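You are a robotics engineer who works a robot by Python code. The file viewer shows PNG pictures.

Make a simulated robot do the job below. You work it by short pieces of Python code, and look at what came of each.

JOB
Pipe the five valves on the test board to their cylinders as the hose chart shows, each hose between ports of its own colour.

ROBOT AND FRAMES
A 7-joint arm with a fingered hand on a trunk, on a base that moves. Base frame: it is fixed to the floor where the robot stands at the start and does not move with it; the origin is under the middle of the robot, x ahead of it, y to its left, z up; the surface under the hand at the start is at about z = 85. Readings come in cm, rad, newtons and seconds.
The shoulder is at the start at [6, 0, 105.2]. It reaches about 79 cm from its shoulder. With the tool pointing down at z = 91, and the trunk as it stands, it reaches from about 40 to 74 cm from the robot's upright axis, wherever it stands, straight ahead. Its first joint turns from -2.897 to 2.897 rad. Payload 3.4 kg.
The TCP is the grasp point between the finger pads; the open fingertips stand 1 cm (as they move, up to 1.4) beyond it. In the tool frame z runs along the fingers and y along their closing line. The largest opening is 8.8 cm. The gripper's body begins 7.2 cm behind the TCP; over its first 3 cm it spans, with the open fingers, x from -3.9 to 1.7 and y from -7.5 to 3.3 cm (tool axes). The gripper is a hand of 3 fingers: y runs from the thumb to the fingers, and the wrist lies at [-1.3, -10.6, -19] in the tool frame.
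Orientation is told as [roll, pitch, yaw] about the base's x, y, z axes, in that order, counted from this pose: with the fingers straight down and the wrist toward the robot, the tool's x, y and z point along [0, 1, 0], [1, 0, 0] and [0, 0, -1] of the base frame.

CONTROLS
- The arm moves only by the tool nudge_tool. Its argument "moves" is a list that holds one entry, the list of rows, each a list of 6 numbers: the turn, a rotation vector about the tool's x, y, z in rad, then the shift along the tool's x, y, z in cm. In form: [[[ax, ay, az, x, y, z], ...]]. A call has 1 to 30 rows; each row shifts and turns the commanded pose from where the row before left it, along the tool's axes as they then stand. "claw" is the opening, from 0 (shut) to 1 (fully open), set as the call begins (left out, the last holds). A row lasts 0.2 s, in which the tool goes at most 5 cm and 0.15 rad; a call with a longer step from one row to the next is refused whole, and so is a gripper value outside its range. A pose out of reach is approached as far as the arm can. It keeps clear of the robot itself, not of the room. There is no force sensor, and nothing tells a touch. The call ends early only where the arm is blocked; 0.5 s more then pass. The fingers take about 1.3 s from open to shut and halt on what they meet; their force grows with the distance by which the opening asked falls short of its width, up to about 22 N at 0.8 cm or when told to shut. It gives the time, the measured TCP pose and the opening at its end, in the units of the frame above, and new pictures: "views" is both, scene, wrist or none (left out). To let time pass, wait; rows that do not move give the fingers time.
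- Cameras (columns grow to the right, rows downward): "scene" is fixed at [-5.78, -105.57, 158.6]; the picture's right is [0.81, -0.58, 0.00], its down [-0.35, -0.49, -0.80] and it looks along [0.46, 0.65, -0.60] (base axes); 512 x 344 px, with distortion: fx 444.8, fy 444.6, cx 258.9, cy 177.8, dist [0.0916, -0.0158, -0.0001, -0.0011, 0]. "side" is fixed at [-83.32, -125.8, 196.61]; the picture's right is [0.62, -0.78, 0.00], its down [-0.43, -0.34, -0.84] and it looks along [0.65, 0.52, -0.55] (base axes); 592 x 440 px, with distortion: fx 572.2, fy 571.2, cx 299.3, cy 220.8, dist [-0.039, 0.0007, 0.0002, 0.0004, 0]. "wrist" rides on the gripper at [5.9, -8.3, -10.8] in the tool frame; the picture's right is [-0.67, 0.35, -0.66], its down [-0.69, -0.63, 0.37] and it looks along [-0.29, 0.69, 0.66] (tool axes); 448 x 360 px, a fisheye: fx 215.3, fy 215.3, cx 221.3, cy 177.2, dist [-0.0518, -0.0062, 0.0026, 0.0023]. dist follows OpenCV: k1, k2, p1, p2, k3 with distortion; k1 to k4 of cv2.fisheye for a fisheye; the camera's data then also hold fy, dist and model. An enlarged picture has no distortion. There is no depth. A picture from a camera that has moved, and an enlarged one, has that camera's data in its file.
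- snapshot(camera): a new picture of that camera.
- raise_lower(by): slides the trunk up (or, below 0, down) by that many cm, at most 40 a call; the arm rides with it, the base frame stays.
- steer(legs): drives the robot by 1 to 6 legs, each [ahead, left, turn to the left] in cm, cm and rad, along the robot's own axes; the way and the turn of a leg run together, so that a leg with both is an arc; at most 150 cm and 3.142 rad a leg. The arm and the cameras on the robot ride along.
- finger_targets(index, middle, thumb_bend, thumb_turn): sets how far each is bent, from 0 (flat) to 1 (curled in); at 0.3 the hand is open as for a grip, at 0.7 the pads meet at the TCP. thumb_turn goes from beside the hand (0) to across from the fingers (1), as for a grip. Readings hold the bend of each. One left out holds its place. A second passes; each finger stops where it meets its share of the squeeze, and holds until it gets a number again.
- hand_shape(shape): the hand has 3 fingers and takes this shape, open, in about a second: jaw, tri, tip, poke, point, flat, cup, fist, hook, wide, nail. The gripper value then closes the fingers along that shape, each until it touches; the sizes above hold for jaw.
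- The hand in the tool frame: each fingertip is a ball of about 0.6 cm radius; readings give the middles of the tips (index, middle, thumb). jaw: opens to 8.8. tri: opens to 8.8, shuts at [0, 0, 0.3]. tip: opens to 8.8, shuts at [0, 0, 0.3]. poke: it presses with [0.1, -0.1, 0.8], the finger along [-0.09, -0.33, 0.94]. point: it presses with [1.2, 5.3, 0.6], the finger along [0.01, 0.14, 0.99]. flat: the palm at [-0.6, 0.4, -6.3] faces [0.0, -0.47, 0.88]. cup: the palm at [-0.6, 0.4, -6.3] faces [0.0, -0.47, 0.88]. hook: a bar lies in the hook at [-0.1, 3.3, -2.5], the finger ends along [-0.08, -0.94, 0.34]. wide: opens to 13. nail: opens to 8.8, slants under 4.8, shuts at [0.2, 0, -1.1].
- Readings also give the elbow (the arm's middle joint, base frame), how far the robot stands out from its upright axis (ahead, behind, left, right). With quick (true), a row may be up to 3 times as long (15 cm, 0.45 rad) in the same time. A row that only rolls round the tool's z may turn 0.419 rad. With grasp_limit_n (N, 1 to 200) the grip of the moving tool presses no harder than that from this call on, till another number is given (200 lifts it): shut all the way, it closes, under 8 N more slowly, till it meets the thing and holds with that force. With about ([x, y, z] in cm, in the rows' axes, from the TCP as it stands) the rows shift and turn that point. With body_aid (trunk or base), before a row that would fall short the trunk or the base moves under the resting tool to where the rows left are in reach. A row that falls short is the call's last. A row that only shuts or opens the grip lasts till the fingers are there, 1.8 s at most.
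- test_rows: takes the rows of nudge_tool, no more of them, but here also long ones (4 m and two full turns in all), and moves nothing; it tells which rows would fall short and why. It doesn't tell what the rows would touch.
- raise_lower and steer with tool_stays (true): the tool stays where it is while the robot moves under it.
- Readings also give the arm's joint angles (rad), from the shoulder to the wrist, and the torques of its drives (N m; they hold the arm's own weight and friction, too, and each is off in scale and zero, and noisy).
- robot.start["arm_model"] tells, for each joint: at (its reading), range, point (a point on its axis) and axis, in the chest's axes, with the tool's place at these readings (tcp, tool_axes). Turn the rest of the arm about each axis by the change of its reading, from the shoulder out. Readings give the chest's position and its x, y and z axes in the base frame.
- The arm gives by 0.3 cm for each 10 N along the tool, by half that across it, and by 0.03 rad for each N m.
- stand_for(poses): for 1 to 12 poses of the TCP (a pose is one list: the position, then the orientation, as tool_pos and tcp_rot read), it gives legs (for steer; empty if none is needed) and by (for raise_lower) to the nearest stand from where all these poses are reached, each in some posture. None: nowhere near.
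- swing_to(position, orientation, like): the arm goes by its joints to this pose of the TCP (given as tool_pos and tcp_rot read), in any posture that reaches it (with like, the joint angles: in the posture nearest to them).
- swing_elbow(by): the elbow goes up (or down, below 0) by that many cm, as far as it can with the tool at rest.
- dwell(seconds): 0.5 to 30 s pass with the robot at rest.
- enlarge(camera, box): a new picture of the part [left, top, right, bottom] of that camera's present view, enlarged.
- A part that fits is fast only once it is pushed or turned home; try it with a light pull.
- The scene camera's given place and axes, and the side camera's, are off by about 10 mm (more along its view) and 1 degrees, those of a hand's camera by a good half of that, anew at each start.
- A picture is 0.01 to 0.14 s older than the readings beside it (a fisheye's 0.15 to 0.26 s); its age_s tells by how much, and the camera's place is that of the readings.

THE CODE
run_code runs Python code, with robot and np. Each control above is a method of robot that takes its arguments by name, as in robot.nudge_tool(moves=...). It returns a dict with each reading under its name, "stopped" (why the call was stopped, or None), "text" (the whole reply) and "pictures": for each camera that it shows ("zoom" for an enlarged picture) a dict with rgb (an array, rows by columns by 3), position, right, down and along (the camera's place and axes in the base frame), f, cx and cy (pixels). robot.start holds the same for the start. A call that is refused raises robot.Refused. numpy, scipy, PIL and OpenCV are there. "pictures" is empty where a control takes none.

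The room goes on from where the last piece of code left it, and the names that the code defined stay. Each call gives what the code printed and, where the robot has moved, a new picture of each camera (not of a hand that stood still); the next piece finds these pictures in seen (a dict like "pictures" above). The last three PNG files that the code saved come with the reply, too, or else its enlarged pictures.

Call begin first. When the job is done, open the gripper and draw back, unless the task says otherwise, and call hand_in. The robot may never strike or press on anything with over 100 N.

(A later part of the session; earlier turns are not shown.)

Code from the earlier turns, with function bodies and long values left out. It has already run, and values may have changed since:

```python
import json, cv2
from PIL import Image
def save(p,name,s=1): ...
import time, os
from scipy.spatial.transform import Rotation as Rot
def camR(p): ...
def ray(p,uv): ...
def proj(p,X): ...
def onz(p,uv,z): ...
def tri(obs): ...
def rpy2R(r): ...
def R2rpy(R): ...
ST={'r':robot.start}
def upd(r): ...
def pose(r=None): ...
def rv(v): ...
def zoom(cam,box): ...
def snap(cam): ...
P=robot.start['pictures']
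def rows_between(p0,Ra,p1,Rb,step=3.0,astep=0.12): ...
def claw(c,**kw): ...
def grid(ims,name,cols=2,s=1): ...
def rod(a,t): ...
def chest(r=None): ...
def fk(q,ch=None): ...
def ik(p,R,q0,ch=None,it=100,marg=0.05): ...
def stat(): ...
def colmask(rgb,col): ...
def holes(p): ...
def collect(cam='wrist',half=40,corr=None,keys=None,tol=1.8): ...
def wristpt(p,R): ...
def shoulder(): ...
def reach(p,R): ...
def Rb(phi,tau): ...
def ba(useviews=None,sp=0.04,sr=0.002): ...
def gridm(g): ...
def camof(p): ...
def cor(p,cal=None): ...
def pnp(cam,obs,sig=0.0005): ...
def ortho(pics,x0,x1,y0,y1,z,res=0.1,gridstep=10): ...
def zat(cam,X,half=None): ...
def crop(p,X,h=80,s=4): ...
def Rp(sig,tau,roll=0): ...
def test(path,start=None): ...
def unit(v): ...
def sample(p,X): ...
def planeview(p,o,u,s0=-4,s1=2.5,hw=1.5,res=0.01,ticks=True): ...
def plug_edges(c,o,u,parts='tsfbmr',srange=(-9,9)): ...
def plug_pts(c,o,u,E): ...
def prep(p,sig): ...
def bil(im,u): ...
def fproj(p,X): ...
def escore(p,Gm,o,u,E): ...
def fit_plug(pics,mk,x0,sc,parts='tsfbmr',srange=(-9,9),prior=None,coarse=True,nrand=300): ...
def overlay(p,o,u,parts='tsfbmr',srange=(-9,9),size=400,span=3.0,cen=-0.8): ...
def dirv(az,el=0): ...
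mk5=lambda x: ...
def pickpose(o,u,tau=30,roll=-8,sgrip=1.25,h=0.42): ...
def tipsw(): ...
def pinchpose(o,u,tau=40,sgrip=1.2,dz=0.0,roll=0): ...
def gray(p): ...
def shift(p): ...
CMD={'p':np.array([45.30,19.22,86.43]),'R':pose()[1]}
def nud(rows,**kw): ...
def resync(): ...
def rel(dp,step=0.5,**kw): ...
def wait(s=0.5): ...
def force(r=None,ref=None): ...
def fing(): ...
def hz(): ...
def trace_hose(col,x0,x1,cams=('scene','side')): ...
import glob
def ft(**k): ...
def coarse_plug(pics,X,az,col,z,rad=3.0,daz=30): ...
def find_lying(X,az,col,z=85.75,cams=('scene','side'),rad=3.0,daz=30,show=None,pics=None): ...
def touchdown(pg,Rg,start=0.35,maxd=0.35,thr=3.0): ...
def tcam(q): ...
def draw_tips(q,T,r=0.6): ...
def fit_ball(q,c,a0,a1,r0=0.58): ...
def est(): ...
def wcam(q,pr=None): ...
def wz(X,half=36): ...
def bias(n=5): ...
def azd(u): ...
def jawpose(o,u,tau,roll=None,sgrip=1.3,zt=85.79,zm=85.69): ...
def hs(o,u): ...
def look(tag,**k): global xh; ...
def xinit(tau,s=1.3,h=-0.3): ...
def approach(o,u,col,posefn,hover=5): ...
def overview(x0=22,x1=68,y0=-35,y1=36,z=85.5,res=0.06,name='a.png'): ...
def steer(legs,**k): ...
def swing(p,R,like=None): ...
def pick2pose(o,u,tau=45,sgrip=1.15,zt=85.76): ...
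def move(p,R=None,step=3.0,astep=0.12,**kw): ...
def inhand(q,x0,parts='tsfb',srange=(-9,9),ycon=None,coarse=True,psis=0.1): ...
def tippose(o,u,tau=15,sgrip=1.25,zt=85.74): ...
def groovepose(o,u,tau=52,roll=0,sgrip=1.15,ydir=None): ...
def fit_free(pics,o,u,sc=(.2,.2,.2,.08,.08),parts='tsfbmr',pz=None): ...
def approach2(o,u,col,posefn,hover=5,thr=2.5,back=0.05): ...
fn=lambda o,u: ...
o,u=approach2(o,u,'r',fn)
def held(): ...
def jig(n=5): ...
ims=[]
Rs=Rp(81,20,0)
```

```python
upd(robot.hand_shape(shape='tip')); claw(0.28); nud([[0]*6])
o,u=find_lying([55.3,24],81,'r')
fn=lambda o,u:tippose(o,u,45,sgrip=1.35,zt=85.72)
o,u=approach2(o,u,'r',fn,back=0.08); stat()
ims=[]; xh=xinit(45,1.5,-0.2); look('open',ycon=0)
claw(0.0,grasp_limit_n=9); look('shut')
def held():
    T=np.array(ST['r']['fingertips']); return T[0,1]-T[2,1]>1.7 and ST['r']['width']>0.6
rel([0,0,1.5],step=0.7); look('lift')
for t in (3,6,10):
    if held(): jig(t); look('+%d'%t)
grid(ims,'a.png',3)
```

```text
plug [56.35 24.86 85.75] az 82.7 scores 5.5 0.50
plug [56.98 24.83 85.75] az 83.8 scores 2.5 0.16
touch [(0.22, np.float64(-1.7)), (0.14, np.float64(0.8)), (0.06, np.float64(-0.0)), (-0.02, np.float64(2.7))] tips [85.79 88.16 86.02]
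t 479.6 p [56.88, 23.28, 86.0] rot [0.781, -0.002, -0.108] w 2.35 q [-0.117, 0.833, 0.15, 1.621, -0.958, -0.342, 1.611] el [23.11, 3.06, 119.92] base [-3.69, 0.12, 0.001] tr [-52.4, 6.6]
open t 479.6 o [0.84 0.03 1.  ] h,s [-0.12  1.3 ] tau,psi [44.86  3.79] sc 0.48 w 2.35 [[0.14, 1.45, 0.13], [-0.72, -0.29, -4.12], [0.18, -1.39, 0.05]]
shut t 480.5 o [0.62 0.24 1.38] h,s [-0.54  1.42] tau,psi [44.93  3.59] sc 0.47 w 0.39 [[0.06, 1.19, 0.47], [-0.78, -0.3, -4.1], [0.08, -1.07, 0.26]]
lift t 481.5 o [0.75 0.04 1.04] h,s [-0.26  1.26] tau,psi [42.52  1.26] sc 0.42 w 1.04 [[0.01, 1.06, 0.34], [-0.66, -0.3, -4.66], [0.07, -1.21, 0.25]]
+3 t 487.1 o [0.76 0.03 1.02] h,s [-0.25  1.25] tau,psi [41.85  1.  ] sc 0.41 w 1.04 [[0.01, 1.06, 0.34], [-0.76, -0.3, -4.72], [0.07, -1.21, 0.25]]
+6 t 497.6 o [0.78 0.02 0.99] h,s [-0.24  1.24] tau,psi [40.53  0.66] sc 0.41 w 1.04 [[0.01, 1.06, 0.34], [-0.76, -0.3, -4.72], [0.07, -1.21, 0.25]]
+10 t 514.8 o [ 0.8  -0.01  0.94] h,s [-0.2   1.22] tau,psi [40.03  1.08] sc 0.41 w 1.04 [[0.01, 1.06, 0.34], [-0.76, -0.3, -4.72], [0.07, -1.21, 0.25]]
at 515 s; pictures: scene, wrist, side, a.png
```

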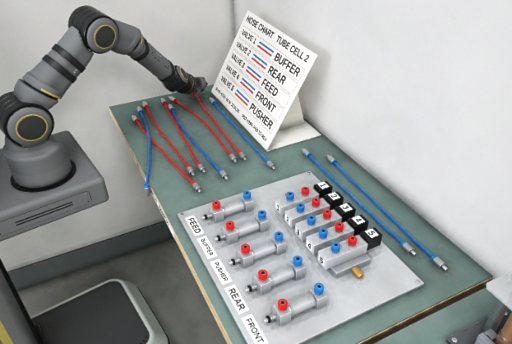

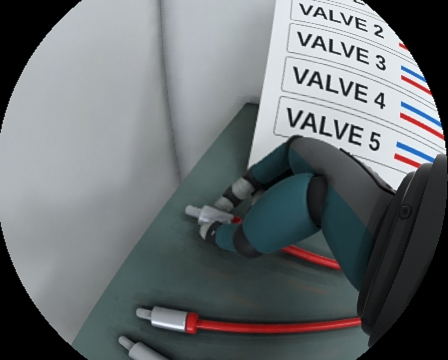

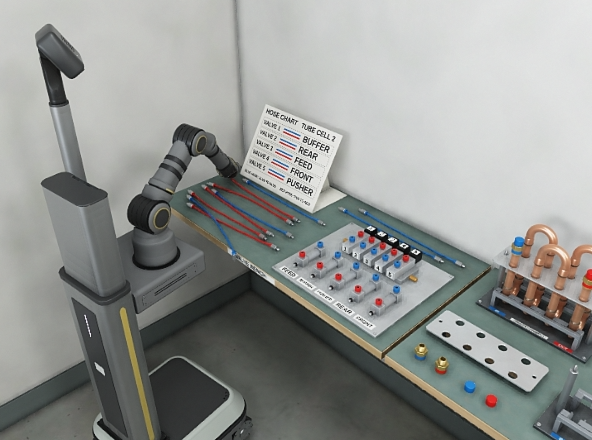

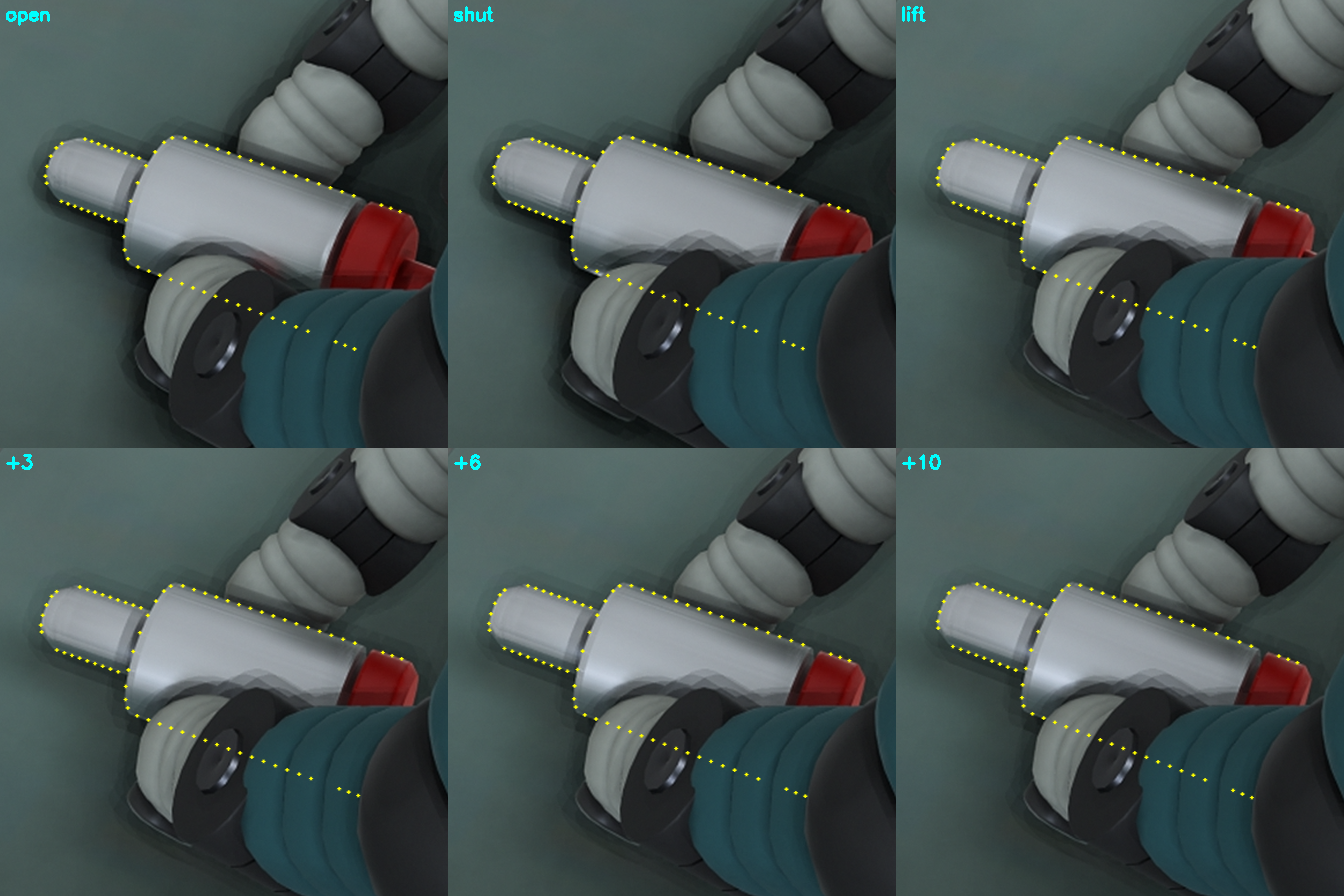

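```python
ims=[]
Ra=CMD['R'].copy(); pa=CMD['p'].copy(); Re=Rb(-8,45); pe=np.array([52,13,96.]); wv=Rot.from_matrix(Ra.T@Re).as_rotvec(); print(np.degrees(np.linalg.norm(wv)))
move(pa+[-1,-0.5,4],Ra,step=1.5); look('up'); pa=CMD['p'].copy()
for f in (0.25,0.5,0.75,1.0):
    if not held(): break
    move(pa+(pe-pa)*f,Ra@rv(wv*f),astep=0.1); wait(); oo,uu=look('f%.2f'%f); print('   world',CMD['R']@uu)
stat(); grid(ims,'a.png',3); grid([zoom('scene',[120,30,290,190]),zoom('side',[170,110,340,260])],'b.png')
```

```text
118.96690000516317
up t 516.0 o [0.76 0.17 1.14] h,s [-0.5   1.28] tau,psi [34.76 -0.39] sc 0.34 w 1.04 [[0.01, 1.06, 0.34], [-0.76, -0.3, -4.72], [0.11, -1.04, 0.19]]
f0.25 t 518.6 o [0.91 0.03 0.84] h,s [-0.28  1.2 ] tau,psi [29.91  1.79] sc 0.37 w 1.05 [[0.01, 1.06, 0.34], [-0.76, -0.3, -4.72], [0.05, -1.15, 0.11]]
   world [-0.18  0.98 -0.08]
f0.50 t 520.9 o [0.96 0.09 0.77] h,s [-0.36  1.18] tau,psi [22.06  3.06] sc 0.42 w 1.05 [[0.01, 1.06, 0.34], [-0.76, -0.3, -4.72], [0.05, -1.15, 0.11]]
   world [-0.43  0.84 -0.34]
f0.75 t 523.0 o [1.02 0.14 0.71] h,s [-0.41  1.18] tau,psi [15.7   4.32] sc 0.47 w 1.05 [[0.01, 1.06, 0.34], [-0.76, -0.3, -4.72], [0.05, -1.15, 0.11]]
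   world [-0.57  0.55 -0.61]
f1.00 t 525.2 o [1.03 0.26 0.77] h,s [-0.5   1.18] tau,psi [14.02  7.04] sc 0.41 w 1.08 [[0.01, 1.06, 0.34], [-0.76, -0.3, -4.72], [0.24, -1.17, 0.18]]
   world [-0.49  0.19 -0.85]
t 525.2 p [51.96, 12.88, 96.11] rot [-0.787, -0.003, 1.434] w 1.08 q [-0.096, 0.309, 0.017, 2.007, -1.442, -0.461, 0.051] el [13.31, 1.21, 128.54] base [-3.69, 0.12, 0.001] tr [-52.4, 6.6]
at 526 s; pictures: scene, wrist, side, a.png, b.png
```

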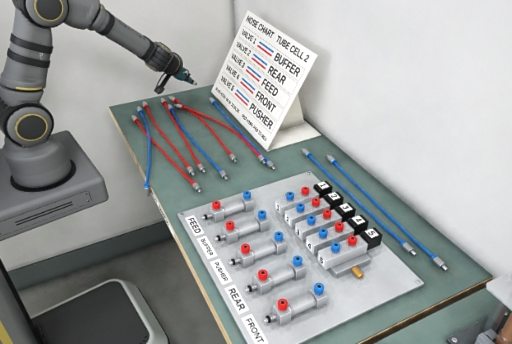

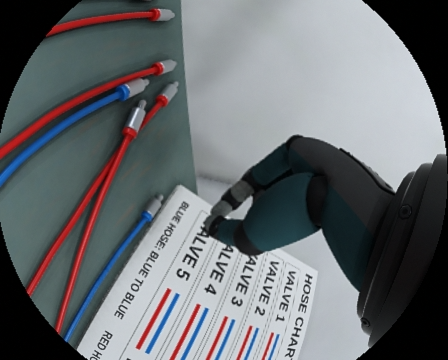

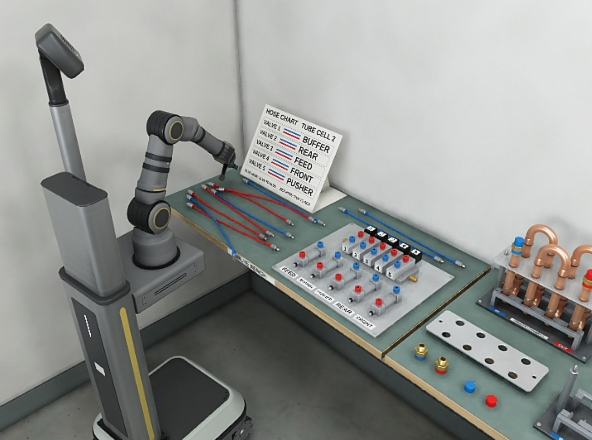

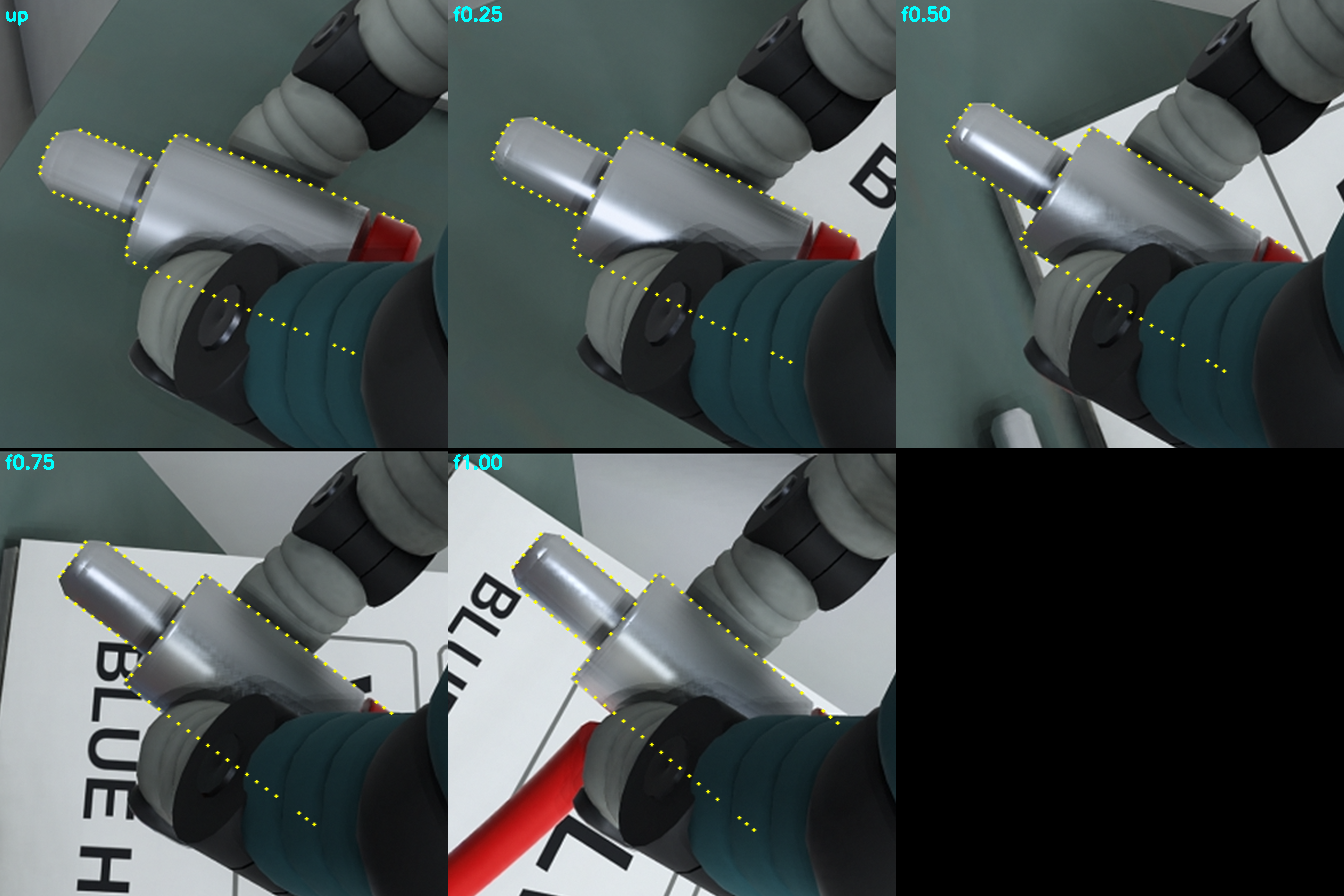

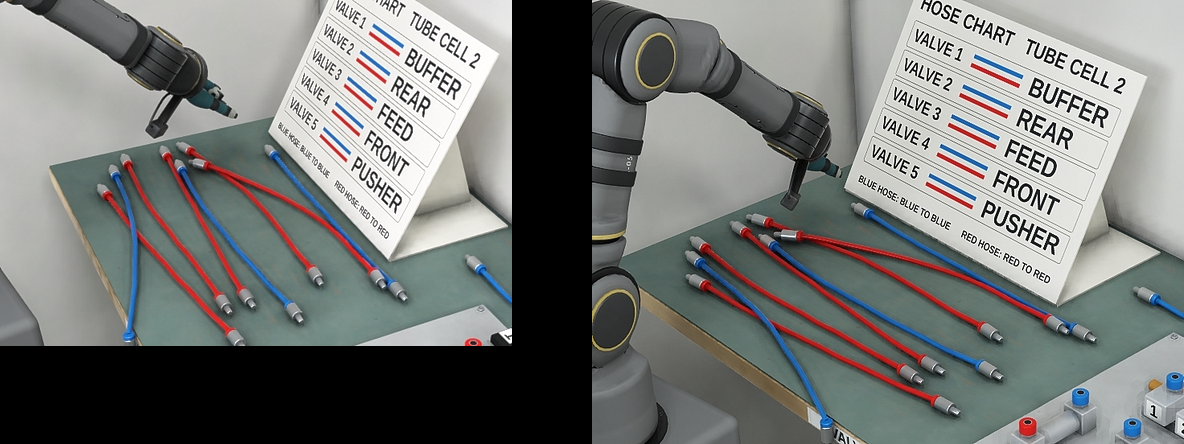

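```python
rel([-4,0,6]); upd(robot.hand_shape(shape='tip')); claw(0.18); nud([[0]*6])
swing([36,20,102],Rp(82,20),like=[-0.5,0.1,0,1.9,0,0.6,0]); stat()
R=Rp(82,40); move([33.5,28.0,92],R); move([33.5,28.0,86.6],R,step=1); move([33.5,28.0,86.3],R); r0=ST['r']; fing()
for z in (86.15,86.0,85.85,85.7,85.55,85.4):
    r=move([33.5,28,z],R); print(z,r['tool_pos'],force(r,r0),np.array(r['fingertips'])[[0,2]].round(2).tolist())
u82=dirv(np.radians(82))
for k in range(8):
    r=rel(-u82*0.15); print('drag',r['tool_pos'],force(r,r0),np.array(r['fingertips'])[[0,2]].round(2).tolist())
for k in range(12):
    r=rel(u82*0.15); print('fwd',r['tool_pos'],force(r,r0),np.array(r['fingertips'])[[0,2]].round(2).tolist())
rel([0,0,2]); fing(); save(hz(),'a.png')
```

```text
t 535.0 p [35.94, 19.98, 101.94] rot [0.349, -0.006, -0.137] w 1.55 q [0.12, -0.286, 0.602, 2.3, 0.016, 0.367, 0.766] el [-2.39, 2.72, 131.18] base [-3.69, 0.12, 0.001] tr [-52.4, 6.6]
w 1.55 [0.62, 0.93, 0.63, 1.0] [[-0.06, 1.38, 0.24], [-0.74, -0.35, -3.96], [0.08, -1.37, 0.24]]
86.15 [33.45, 28.08, 86.08] [ 0.24 -0.21  0.32] [[-0.06, 1.38, 0.24], [0.08, -1.37, 0.24]]
86.0 [33.43, 27.97, 86.02] [ 2.74  1.95 -0.98] [[-0.06, 1.38, 0.24], [0.08, -1.37, 0.24]]
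85.85 [33.44, 27.97, 86.01] [0.47 0.06 3.59] [[-0.06, 1.38, 0.24], [0.08, -1.37, 0.24]]
85.7 [33.47, 27.95, 85.99] [2.8  0.48 6.56] [[-0.06, 1.38, 0.24], [0.13, -1.48, 0.27]]
85.55 [33.39, 28.02, 86.01] [4.4  2.57 8.49] [[0.05, 1.29, 0.29], [0.13, -1.48, 0.27]]
85.4 [33.38, 28.02, 86.0] [ 2.46  1.56 12.36] [[0.05, 1.29, 0.29], [0.13, -1.48, 0.27]]
drag [33.37, 28.01, 85.97] [ 8.74  7.42 11.21] [[0.01, 1.4, 0.32], [0.17, -1.51, 0.14]]
drag [33.38, 27.62, 85.76] [6.74 3.41 5.31] [[0.08, 0.62, 0.08], [0.29, -0.64, 0.07]]
drag [33.37, 27.59, 85.78] [6.73 5.82 3.43] [[0.08, 0.62, 0.08], [0.29, -0.89, 0.1]]
drag [33.53, 27.53, 85.79] [6.86 6.73 3.56] [[0.18, 0.72, 0.2], [0.33, -0.92, 0.2]]
drag [33.35, 27.48, 85.81] [6.36 8.04 3.73] [[0.18, 0.72, 0.21], [0.26, -0.95, 0.17]]
drag [33.36, 27.35, 85.76] [6.72 8.65 3.27] [[0.18, 0.72, 0.21], [0.26, -0.95, 0.17]]
drag [33.32, 27.25, 85.79] [7.53 9.45 2.74] [[0.21, 0.91, 0.18], [0.29, -1.1, 0.28]]
drag [33.29, 26.99, 85.79] [7.99 9.7  3.27] [[0.21, 0.91, 0.18], [0.29, -1.1, 0.28]]
fwd [33.32, 27.0, 85.78] [5.77 4.9  7.58] [[0.1, 0.88, 0.2], [0.29, -1.1, 0.28]]
fwd [33.33, 27.0, 85.79] [ 1.68  1.59 10.57] [[0.1, 0.88, 0.2], [0.28, -1.24, 0.26]]
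fwd [33.34, 27.02, 85.79] [ 2.3  -0.91 10.15] [[0.1, 0.88, 0.2], [0.28, -1.24, 0.26]]
fwd [33.33, 27.04, 85.8] [ 2.15 -3.94 10.9 ] [[0.1, 0.88, 0.2], [0.28, -1.24, 0.26]]
fwd [33.33, 27.07, 85.76] [ 0.45 -6.1  12.16] [[0.13, 0.96, 0.18], [0.23, -1.15, 0.12]]
fwd [33.5, 27.3, 85.87] [-1.03 -7.61 15.89] [[0.12, 0.97, 0.27], [0.28, -1.19, 0.23]]
fwd [33.43, 27.29, 85.8] [ 0.94 -7.87 15.09] [[0.12, 0.97, 0.27], [0.28, -1.19, 0.23]]
fwd [33.5, 27.55, 85.95] [ 1.05 -7.65 14.51] [[0.12, 0.97, 0.27], [0.28, -1.19, 0.23]]
fwd [33.41, 27.62, 85.85] [ 1.44 -7.85 14.44] [[0.11, 1.12, 0.3], [0.14, -1.1, 0.26]]
fwd [33.51, 27.86, 85.9] [ 1.87 -7.51 13.81] [[0.11, 1.12, 0.3], [0.14, -1.1, 0.26]]
fwd [33.7, 28.01, 85.82] [ 1.5  -7.47 14.11] [[0.11, 1.12, 0.3], [0.14, -1.1, 0.26]]
fwd [33.59, 28.21, 85.93] [ 1.79 -7.52 14.17] [[0.11, 1.12, 0.3], [0.14, -1.1, 0.26]]
w 1.61 [0.63, 0.93, 0.63, 1.0] [[0.02, 1.33, 0.28], [-0.79, -0.32, -4.02], [0.02, -1.54, 0.28]]
at 554 s; pictures: scene, wrist, side, a.png
```

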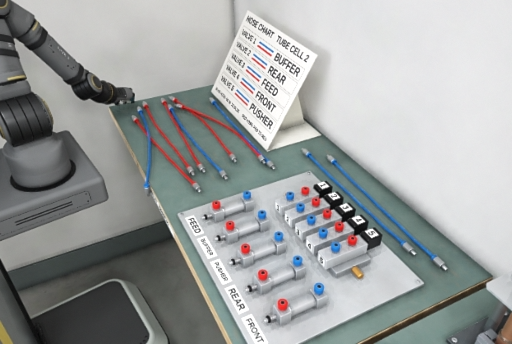

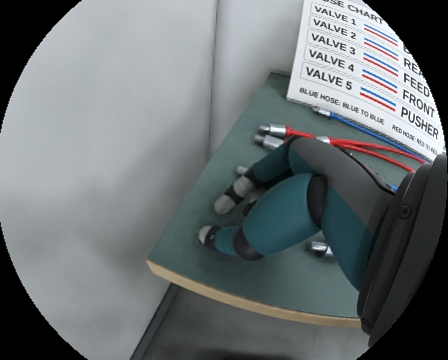

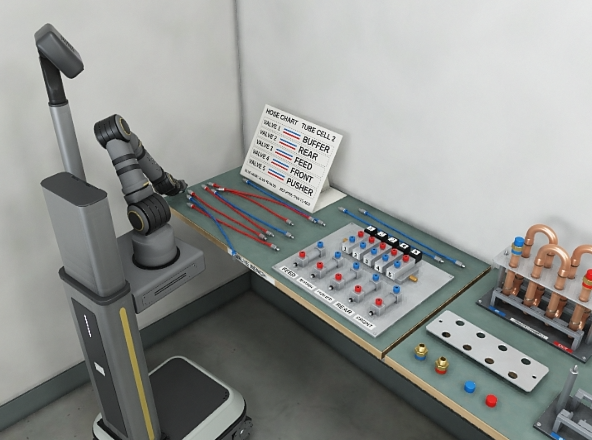

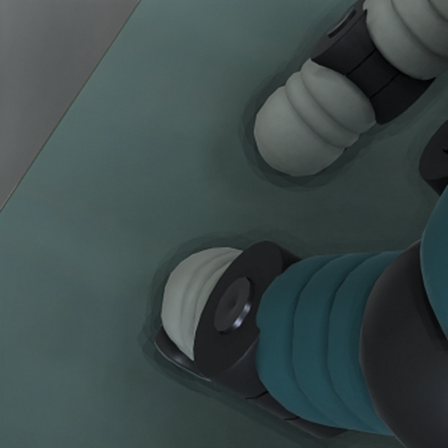

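```python
fs=sorted([f for f in glob.glob('pics/*zoom.png')],key=lambda f:int(os.path.basename(f).split('_')[0]))
sel=[(f,np.array(Image.open(f).convert('RGB'))) for f in fs[-16:]]; sel=[s for s in sel if s[1].shape[0]==448]; print([s[0] for s in sel])
ims=[]
for f,im in sel[-7:-1]:
    im=im[40:420,20:448].copy(); im[::40,::3]=(255,255,0); im[::3,::40]=(255,255,0); ims.append(im)
grid(ims,'a.png',3)
fs=sorted([f for f in glob.glob('pics/*wrist.png')],key=lambda f:int(os.path.basename(f).split('_')[0])); print(fs[-14:])
grid([np.array(Image.open(f).convert('RGB')) for f in fs[-4:]],'b.png',4)
```

```text
['pics/762_zoom.png', 'pics/771_zoom.png', 'pics/773_zoom.png', 'pics/775_zoom.png', 'pics/779_zoom.png', 'pics/786_zoom.png', 'pics/797_zoom.png', 'pics/800_zoom.png', 'pics/803_zoom.png', 'pics/806_zoom.png', 'pics/809_zoom.png', 'pics/812_zoom.png', 'pics/851_zoom.png']
['pics/588_wrist.png', 'pics/604_wrist.png', 'pics/617_wrist.png', 'pics/645_wrist.png', 'pics/659_wrist.png', 'pics/674_wrist.png', 'pics/685_wrist.png', 'pics/694_wrist.png', 'pics/717_wrist.png', 'pics/746_wrist.png', 'pics/751_wrist.png', 'pics/798_wrist.png', 'pics/815_wrist.png', 'pics/852_wrist.png']
at 554 s; pictures: a.png, b.png
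```

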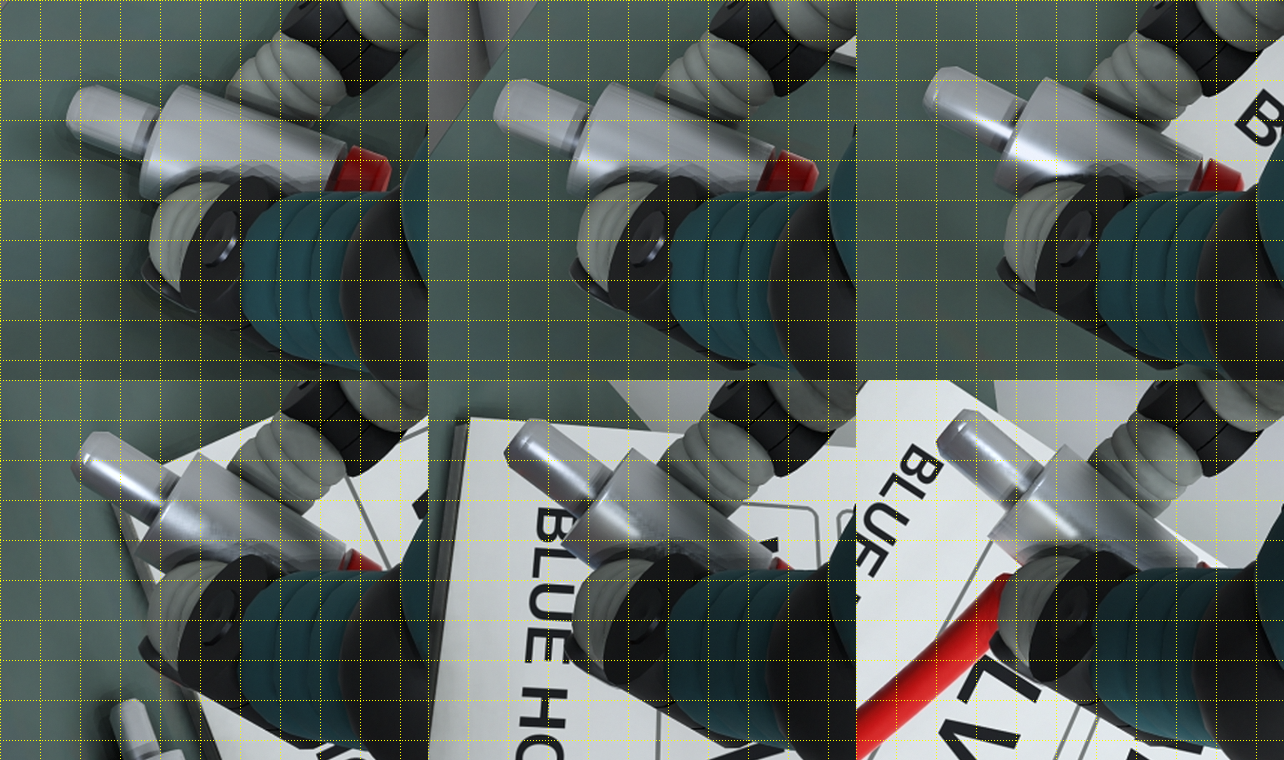

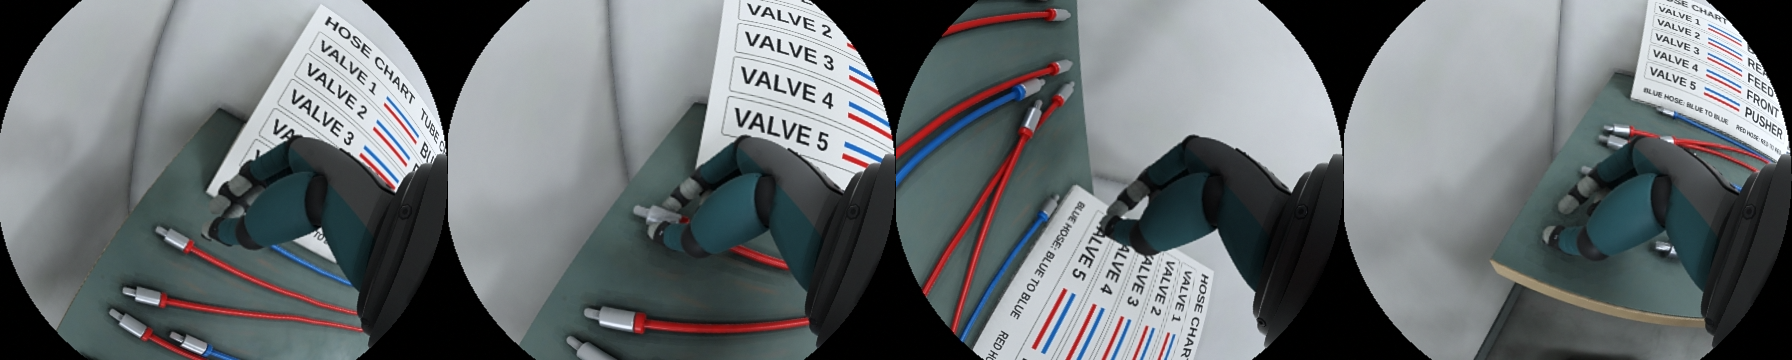

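```python
rel([0,0,8],step=2); claw(0.3); nud([[0]*6])
move([40,0,100],Rp(84,0)); move([41,-20,95],Rp(84,0)); stat()
o,u=find_lying([41.3,-22.3],-97,'b')
def tipposeA(o,u,sgrip=1.35,zt=85.72):
    R=Rp(azd(-u),0,0); m=R@np.array([0.02,-0.05,0.28]); p=o-sgrip*u-m; p[2]=zt-m[2]; return p,R
o,u=approach2(o,u,'b',tipposeA,back=0.08); stat()
ims=[hz()]; claw(0.0,grasp_limit_n=9); nud([[0]*6]); fing(); ims.append(hz())
sc=cor(P['scene']); zb=zoom('scene',[170,160,320,260]); ims.append(zb); grid(ims,'a.png',3)
```

```text
t 560.6 p [40.88, -20.08, 94.92] rot [0.0, -0.003, -0.105] w 2.55 q [-1.506, -0.375, -2.011, 2.042, -0.082, 0.354, -0.457] el [4.35, -10.88, 128.47] base [-3.69, 0.12, 0.001] tr [-52.4, 6.6]
plug [ 41.04 -23.19  85.75] az -98.7 scores 5.0 0.48
plug [ 40.77 -23.15  85.75] az -98.5 scores 6.0 0.31
touch [(0.22, np.float64(-2.1)), (0.14, np.float64(-2.6)), (0.06, np.float64(-0.2)), (-0.02, np.float64(-2.2)), (-0.1, np.float64(2.7))] tips [85.77 90.08 85.71]
t 568.6 p [41.08, -21.65, 86.05] rot [-0.001, -0.002, -0.151] w 2.7 q [-1.819, -0.555, -2.382, 2.059, -0.255, 0.103, -0.354] el [8.06, -14.63, 126.01] base [-3.69, 0.12, 0.001] tr [-52.4, 6.6]
w 0.97 [0.65, 0.96, 0.65, 1.0] [[0.01, 1.13, 0.33], [-0.67, -0.31, -4.41], [0.01, -1.08, 0.16]]
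at 570 s; pictures: scene, wrist, side, a.png
```

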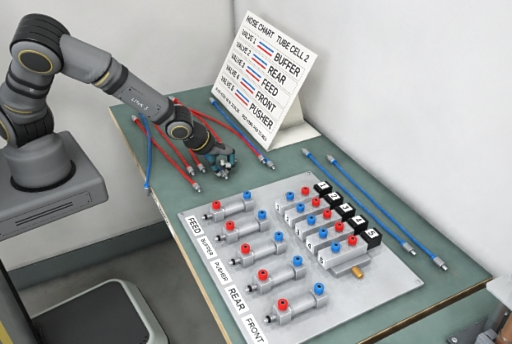

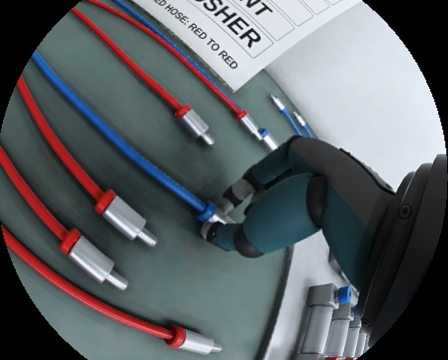

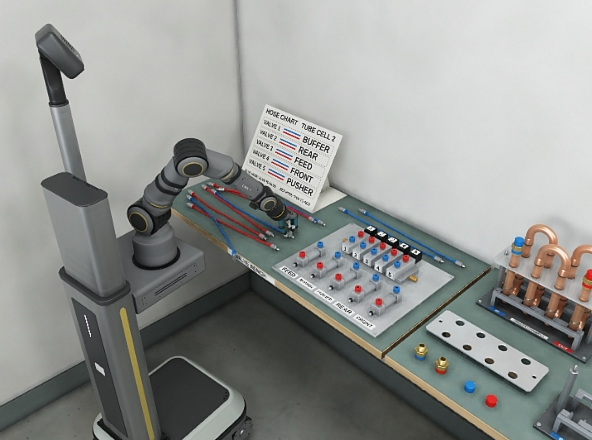

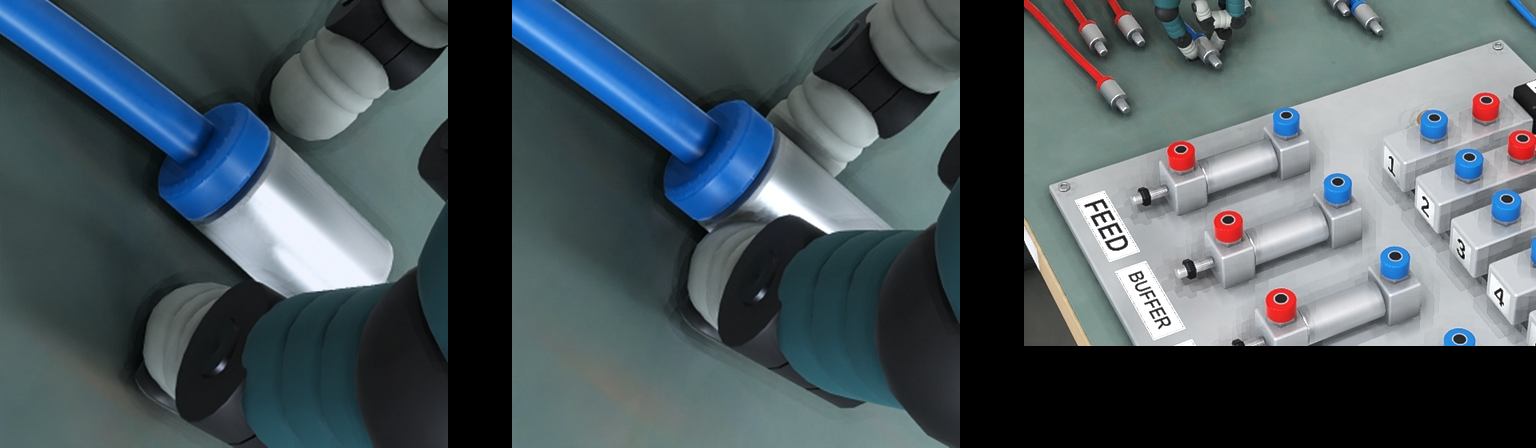

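```python
rel([0,0,0.12]); rel(u*5.6,step=1.0)
def ringpos():
    q=hz(); m=colmask(q['rgb'],'b'); m=cv2.morphologyEx(m,cv2.MORPH_OPEN,cv2.getStructuringElement(cv2.MORPH_ELLIPSE,(61,61))); yy,xx=np.nonzero(m); return np.array([xx.mean(),yy.mean()]),q
rs=[rel(u*0.15) for i in range(2)]; r0={'joint torques':np.mean([r['joint torques'] for r in rs],0)}; c0,q=ringpos(); ims=[q]
for i in range(20):
    r=rel(u*0.15); c,q=ringpos(); F=force(r,r0); print('%.2f'%CMD['p'][1],r['tool_pos'][1],'Fax %.1f'%(-F@u),F,c-c0,np.array(r['fingertips'])[[0,2]].round(2).tolist())
    if np.linalg.norm(c-c0)>45 or -F@u>18: break
ims.append(q); ims.append(crop(zat('scene',CMD['p']),CMD['p'],112,2)); rel(-u*1.5); grid(ims,'a.png',3)
```

```text
-27.67 -27.72 Fax -1.0 [-0.62 -0.91  0.12] [17.25 -0.04] [[0.01, 1.13, 0.33], [0.01, -1.08, 0.16]]
-27.82 -27.83 Fax 0.2 [0.1  0.19 0.36] [13.48 -7.94] [[-0.02, 1.17, 0.39], [0.04, -1.01, 0.22]]
-27.96 -28.06 Fax 0.4 [0.35 0.33 0.4 ] [13.1  -9.04] [[-0.02, 1.17, 0.39], [0.04, -1.01, 0.22]]
-28.11 -28.02 Fax 0.3 [0.33 0.25 0.33] [13.82 -8.66] [[-0.02, 1.17, 0.39], [0.04, -1.01, 0.22]]
-28.26 -28.29 Fax 0.0 [-0.11  0.06  0.53] [-3.4  -7.72] [[-0.02, 1.17, 0.39], [0.04, -1.01, 0.22]]
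-28.41 -28.52 Fax -0.3 [ 0.33 -0.36 -0.8 ] [13.99 -8.28] [[-0.02, 1.17, 0.39], [0.04, -1.01, 0.22]]
-28.56 -28.55 Fax -0.1 [ 0.22 -0.15 -0.41] [13.42 -9.15] [[-0.02, 1.17, 0.39], [0.04, -1.01, 0.22]]
-28.71 -28.59 Fax 0.1 [ 0.47  0.06 -0.27] [13.64 -8.81] [[-0.02, 1.17, 0.39], [0.04, -1.01, 0.22]]
-28.85 -28.83 Fax 1.7 [ 1.51  1.54 -0.4 ] [-6.49 -9.31] [[-0.02, 1.17, 0.39], [0.04, -1.01, 0.22]]
-29.00 -28.75 Fax 5.1 [ 3.07  4.7  -0.67] [ 10.43 -13.71] [[-0.02, 1.17, 0.39], [0.04, -1.01, 0.22]]
-29.15 -28.8 Fax 6.7 [ 2.52  6.41 -0.9 ] [ 13.87 -17.42] [[-0.02, 1.17, 0.39], [0.2, -1.01, 0.23]]
-29.30 -29.2 Fax 2.8 [ 1.76  2.57 -1.95] [ -3.28 -31.71] [[0.12, 0.96, 0.3], [0.07, -0.75, 0.08]]
-29.45 -29.41 Fax 4.4 [0.78 4.33 0.32] [-10.14 -35.22] [[0.11, 0.71, 0.31], [0.0, -0.72, 0.16]]
-29.60 -29.55 Fax 3.1 [ 1.34  2.91 -1.22] [-22.84 -44.14] [[0.11, 0.71, 0.31], [0.15, -0.68, 0.11]]
at 584 s; pictures: scene, wrist, side, a.png
```

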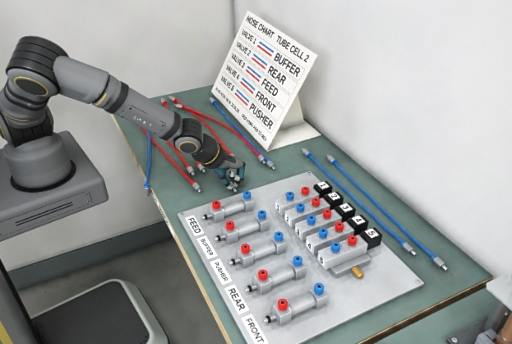

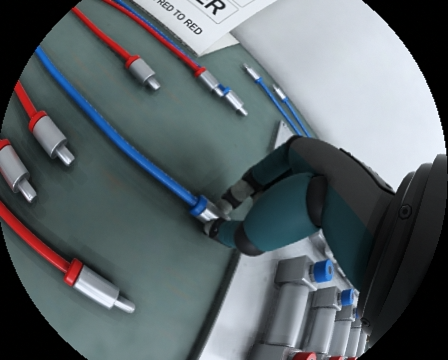

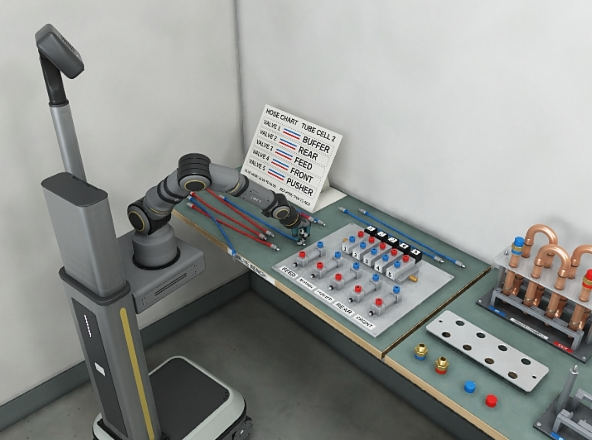

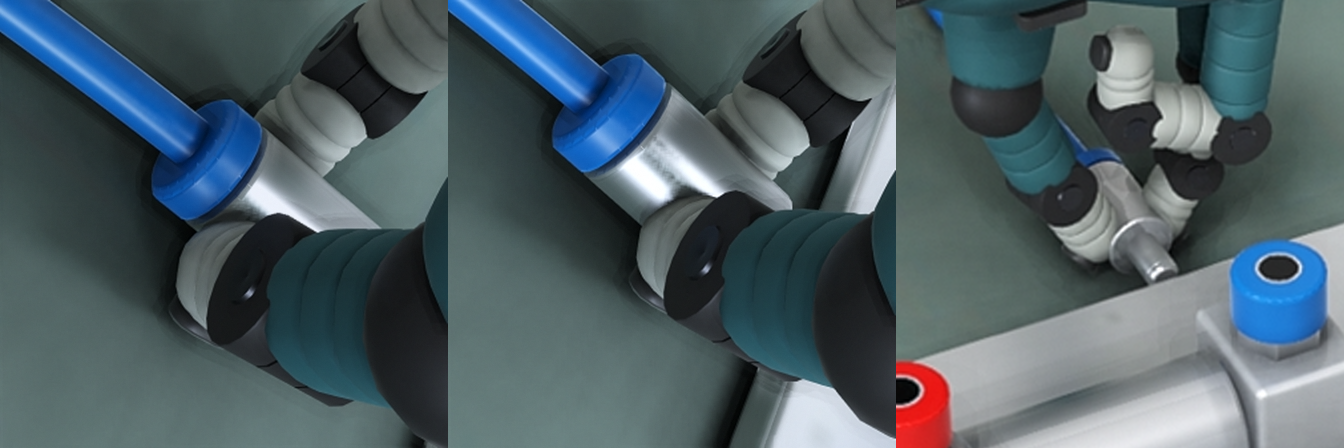

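```python
fing(); ims=[hz()]; rel([0,0,2],step=0.7); wait(); fing(); q=hz(); ims.append(draw_tips(tcam(q),np.array(ST['r']['fingertips'])))
X=CMD['p']; zs1=zat('scene',X); zs2=zat('side',X)
ims+= [draw_tips(crop(z,X,75,3),tipsw()) for z in (zs1,zs2)]
w=wcam(q); oo,uu,s=fit_free([w,zs1,zs2],X+u*0.9+[0,0,-0.3],u,sc=(.3,.3,.3,.15,.15)); p,R=est(); print(s,'tool frame',R.T@(oo-p),R.T@uu)
ims+=[overlay(z,oo,uu,size=448) for z in (w,zs1)]; grid(ims,'a.png',3)
```

```text
w 0.82 [0.68, 1.0, 0.67, 1.0] [[0.11, 0.71, 0.31], [-0.69, -0.24, -4.91], [0.04, -0.77, 0.11]]
w 0.82 [0.67, 1.0, 0.67, 1.0] [[0.15, 0.93, 0.28], [-0.69, -0.24, -4.91], [0.1, -0.87, 0.26]]
0.23810859954550445 tool frame [-0.73  0.12  0.26] [-0.99  0.1  -0.08]
at 586 s; pictures: scene, wrist, side, a.png
```

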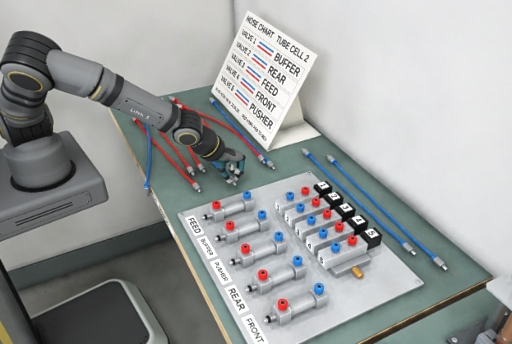

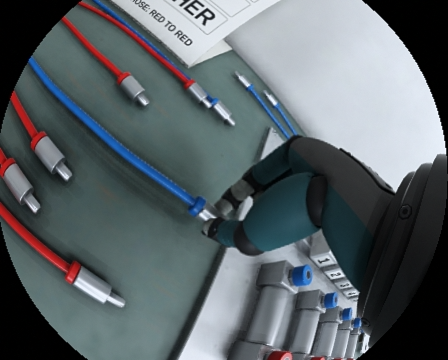

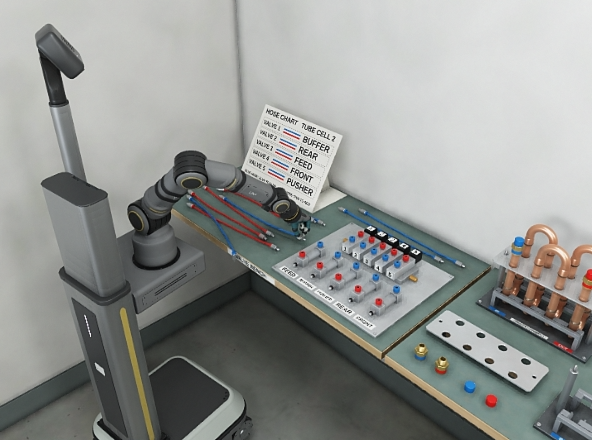

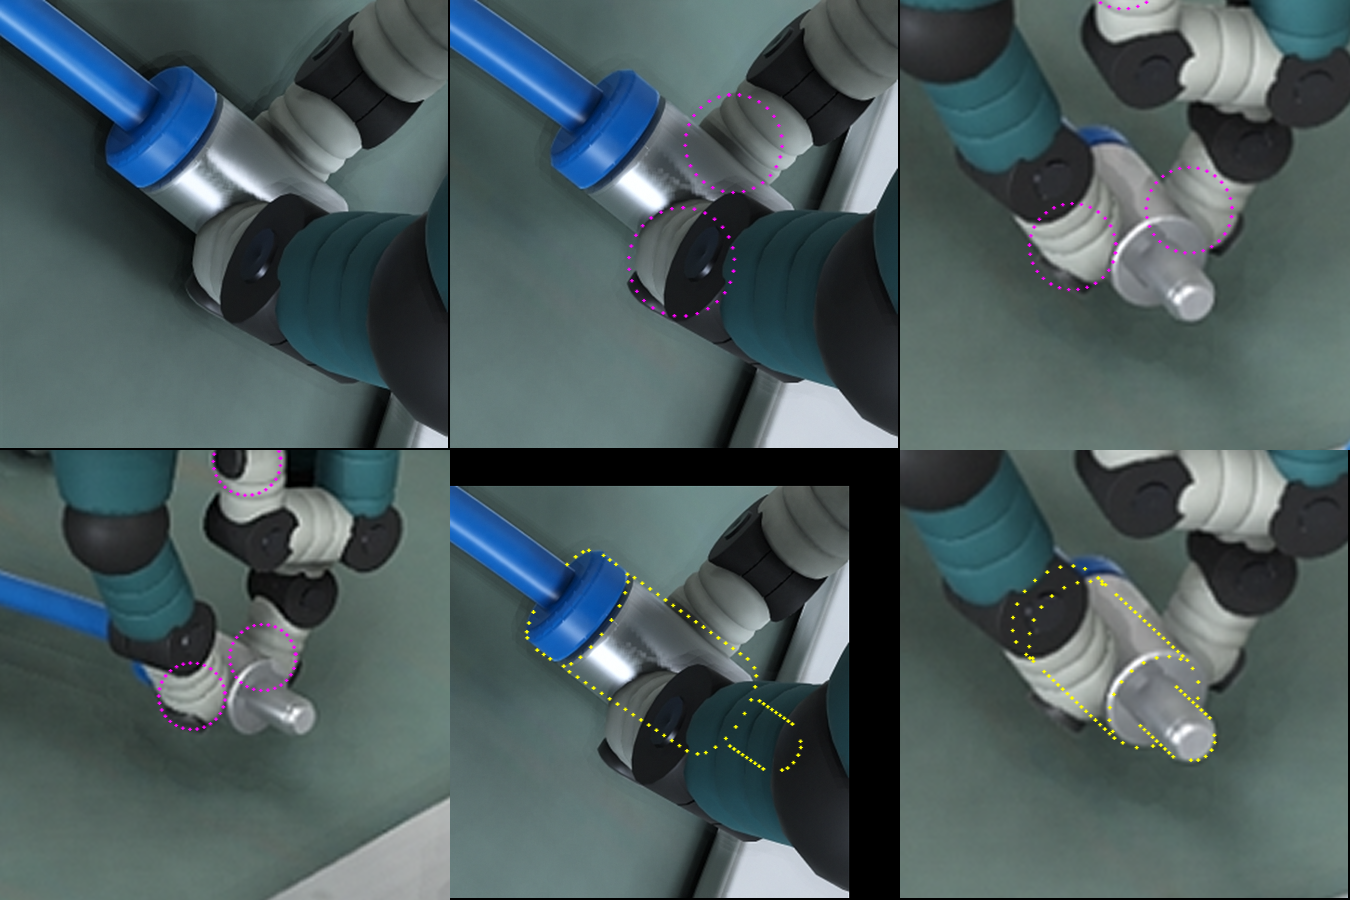

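```python
rel(-u*3,step=1); rel([0,0,-2.05],step=0.7); claw(0.33); rel([0,0,9],step=2); upd(robot.hand_shape(shape='jaw')); claw(0.35)
steer([[-18,0,0]])
swing([20,-14,99],rpy2R([0,0,0]),like=[0.5,0.0,0,2.0,0,0.6,-0.5]); stat(); wait()
X=np.array([21.5,-16,83.5]); zs1=zat('scene',X); zs2=zat('side',X); w=wz(X,45)
grid([crop(zs1,X,112,2),crop(zs2,X,112,2),w],'a.png',3); C1=crop(zs1,X,112,2); C2=crop(zs2,X,112,2)
```

```text
base [-21.94, -0.06, 0.002] None
t 598.2 p [20.0, -13.96, 98.89] rot [-0.008, -0.002, -0.003] w 3.05 q [-0.005, -0.093, -0.522, 2.203, 0.553, 0.508, -0.946] el [-15.43, -1.61, 131.32] base [-21.93, -0.06, 0.002] tr [-52.4, 6.6]
at 599 s; pictures: scene, wrist, side, a.png
```

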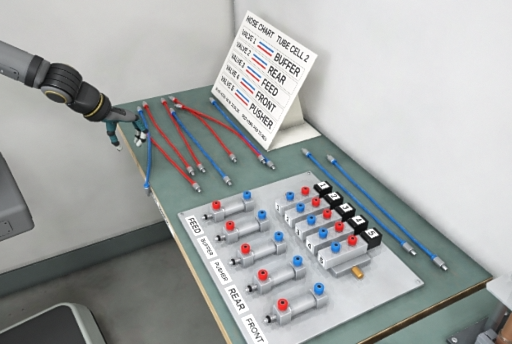

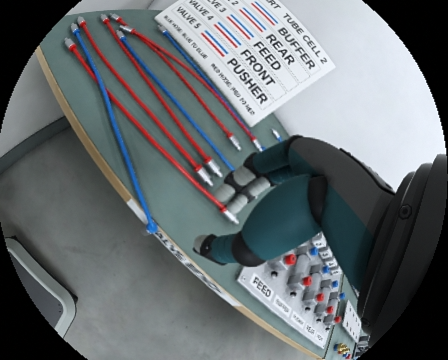

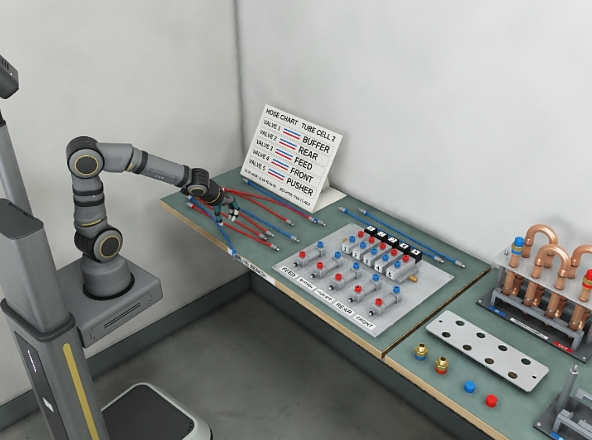

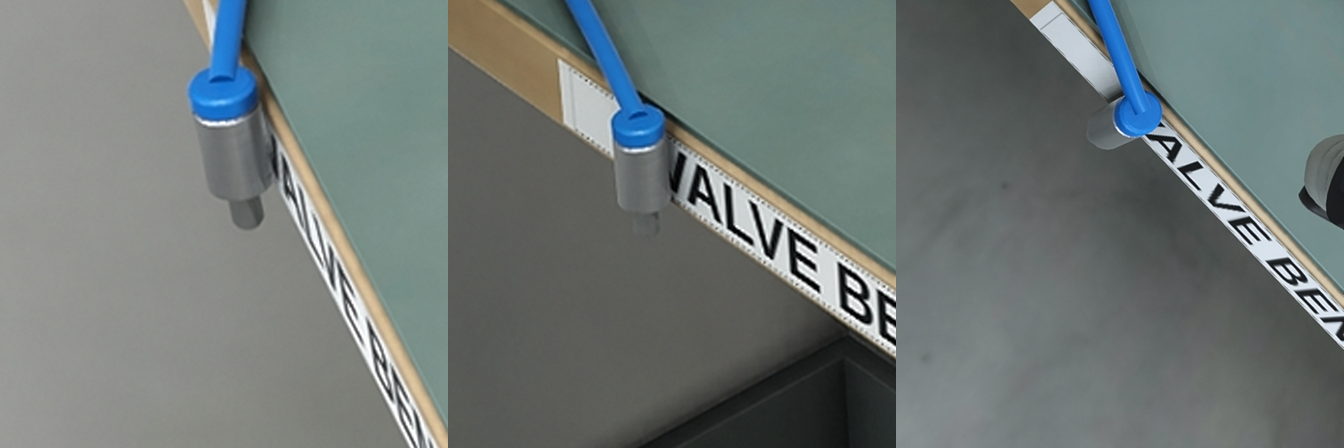

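```python
rel([-2,0,5]); steer([[18,-28,0]]); stat()
upd(robot.hand_shape(shape='tip')); claw(0.3)
swing([40,-26,98],Rp(82,0),like=[0.1,0.0,0,2.0,0,0.6,0]); stat()
o,u=find_lying([40.4,-24.5],-98,'b')
o,u=approach2(o,u,'b',lambda o,u:tipposeA(o,u,sgrip=2.1),back=0.1); stat()
ims=[hz()]; claw(0.0,grasp_limit_n=6); nud([[0]*6]); nud([[0]*6]); fing(); ims.append(hz())
rel([0,0,2],step=0.7); fing(); ims.append(hz())
rel([0,0,3],step=0.7); wait(); fing(); ims.append(hz()); X=CMD['p']-[0,0,1.5]
grid(ims,'a.png',4); grid([crop(zat(c,X),X,112,2) for c in ('scene','side')],'b.png')
```

```text
base [-4.13, -28.32, -0.001] None
t 603.6 p [35.92, -41.92, 103.9] rot [-0.003, 0.004, -0.002] w 3.05 q [0.058, -0.237, -0.459, 2.161, 0.339, 0.658, -0.747] el [-1.24, -29.3, 131.32] base [-4.13, -28.32, -0.001] tr [-52.4, 6.6]
t 609.0 p [39.92, -25.96, 97.87] rot [-0.001, -0.003, -0.142] w 2.46 q [0.215, -0.143, 0.281, 2.297, -0.255, 0.36, 0.426] el [1.3, -27.2, 131.49] base [-4.14, -28.3, -0.001] tr [-52.4, 6.6]
plug [ 40.54 -25.98  85.75] az -98.6 scores 5.0 0.47
plug [ 40.24 -25.97  85.75] az -98.0 scores 6.0 0.24
touch [(0.22, np.float64(0.6)), (0.14, np.float64(1.5)), (0.06, np.float64(0.0)), (-0.02, np.float64(-0.6)), (-0.1, np.float64(2.8))] tips [85.67 90.01 85.76]
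t 616.7 p [40.59, -23.85, 86.04] rot [0.002, -0.003, -0.14] w 2.45 q [0.298, 0.257, 0.468, 2.365, -1.904, 0.284, 2.086] el [11.29, -29.32, 129.44] base [-4.14, -28.3, -0.001] tr [-52.4, 6.6]
w 0.71 [0.65, 0.97, 0.65, 1.0] [[0.07, 0.95, 0.4], [-0.85, -0.34, -4.49], [0.02, -1.22, 0.17]]
w 0.63 [0.65, 1.0, 0.66, 1.0] [[0.07, 0.95, 0.4], [-0.78, -0.17, -4.9], [-0.08, -1.19, 0.28]]
w 0.69 [0.65, 1.0, 0.65, 1.0] [[0.07, 0.95, 0.4], [-0.78, -0.17, -4.9], [0.09, -1.22, 0.24]]
at 621 s; pictures: scene, wrist, side, a.png, b.png
```

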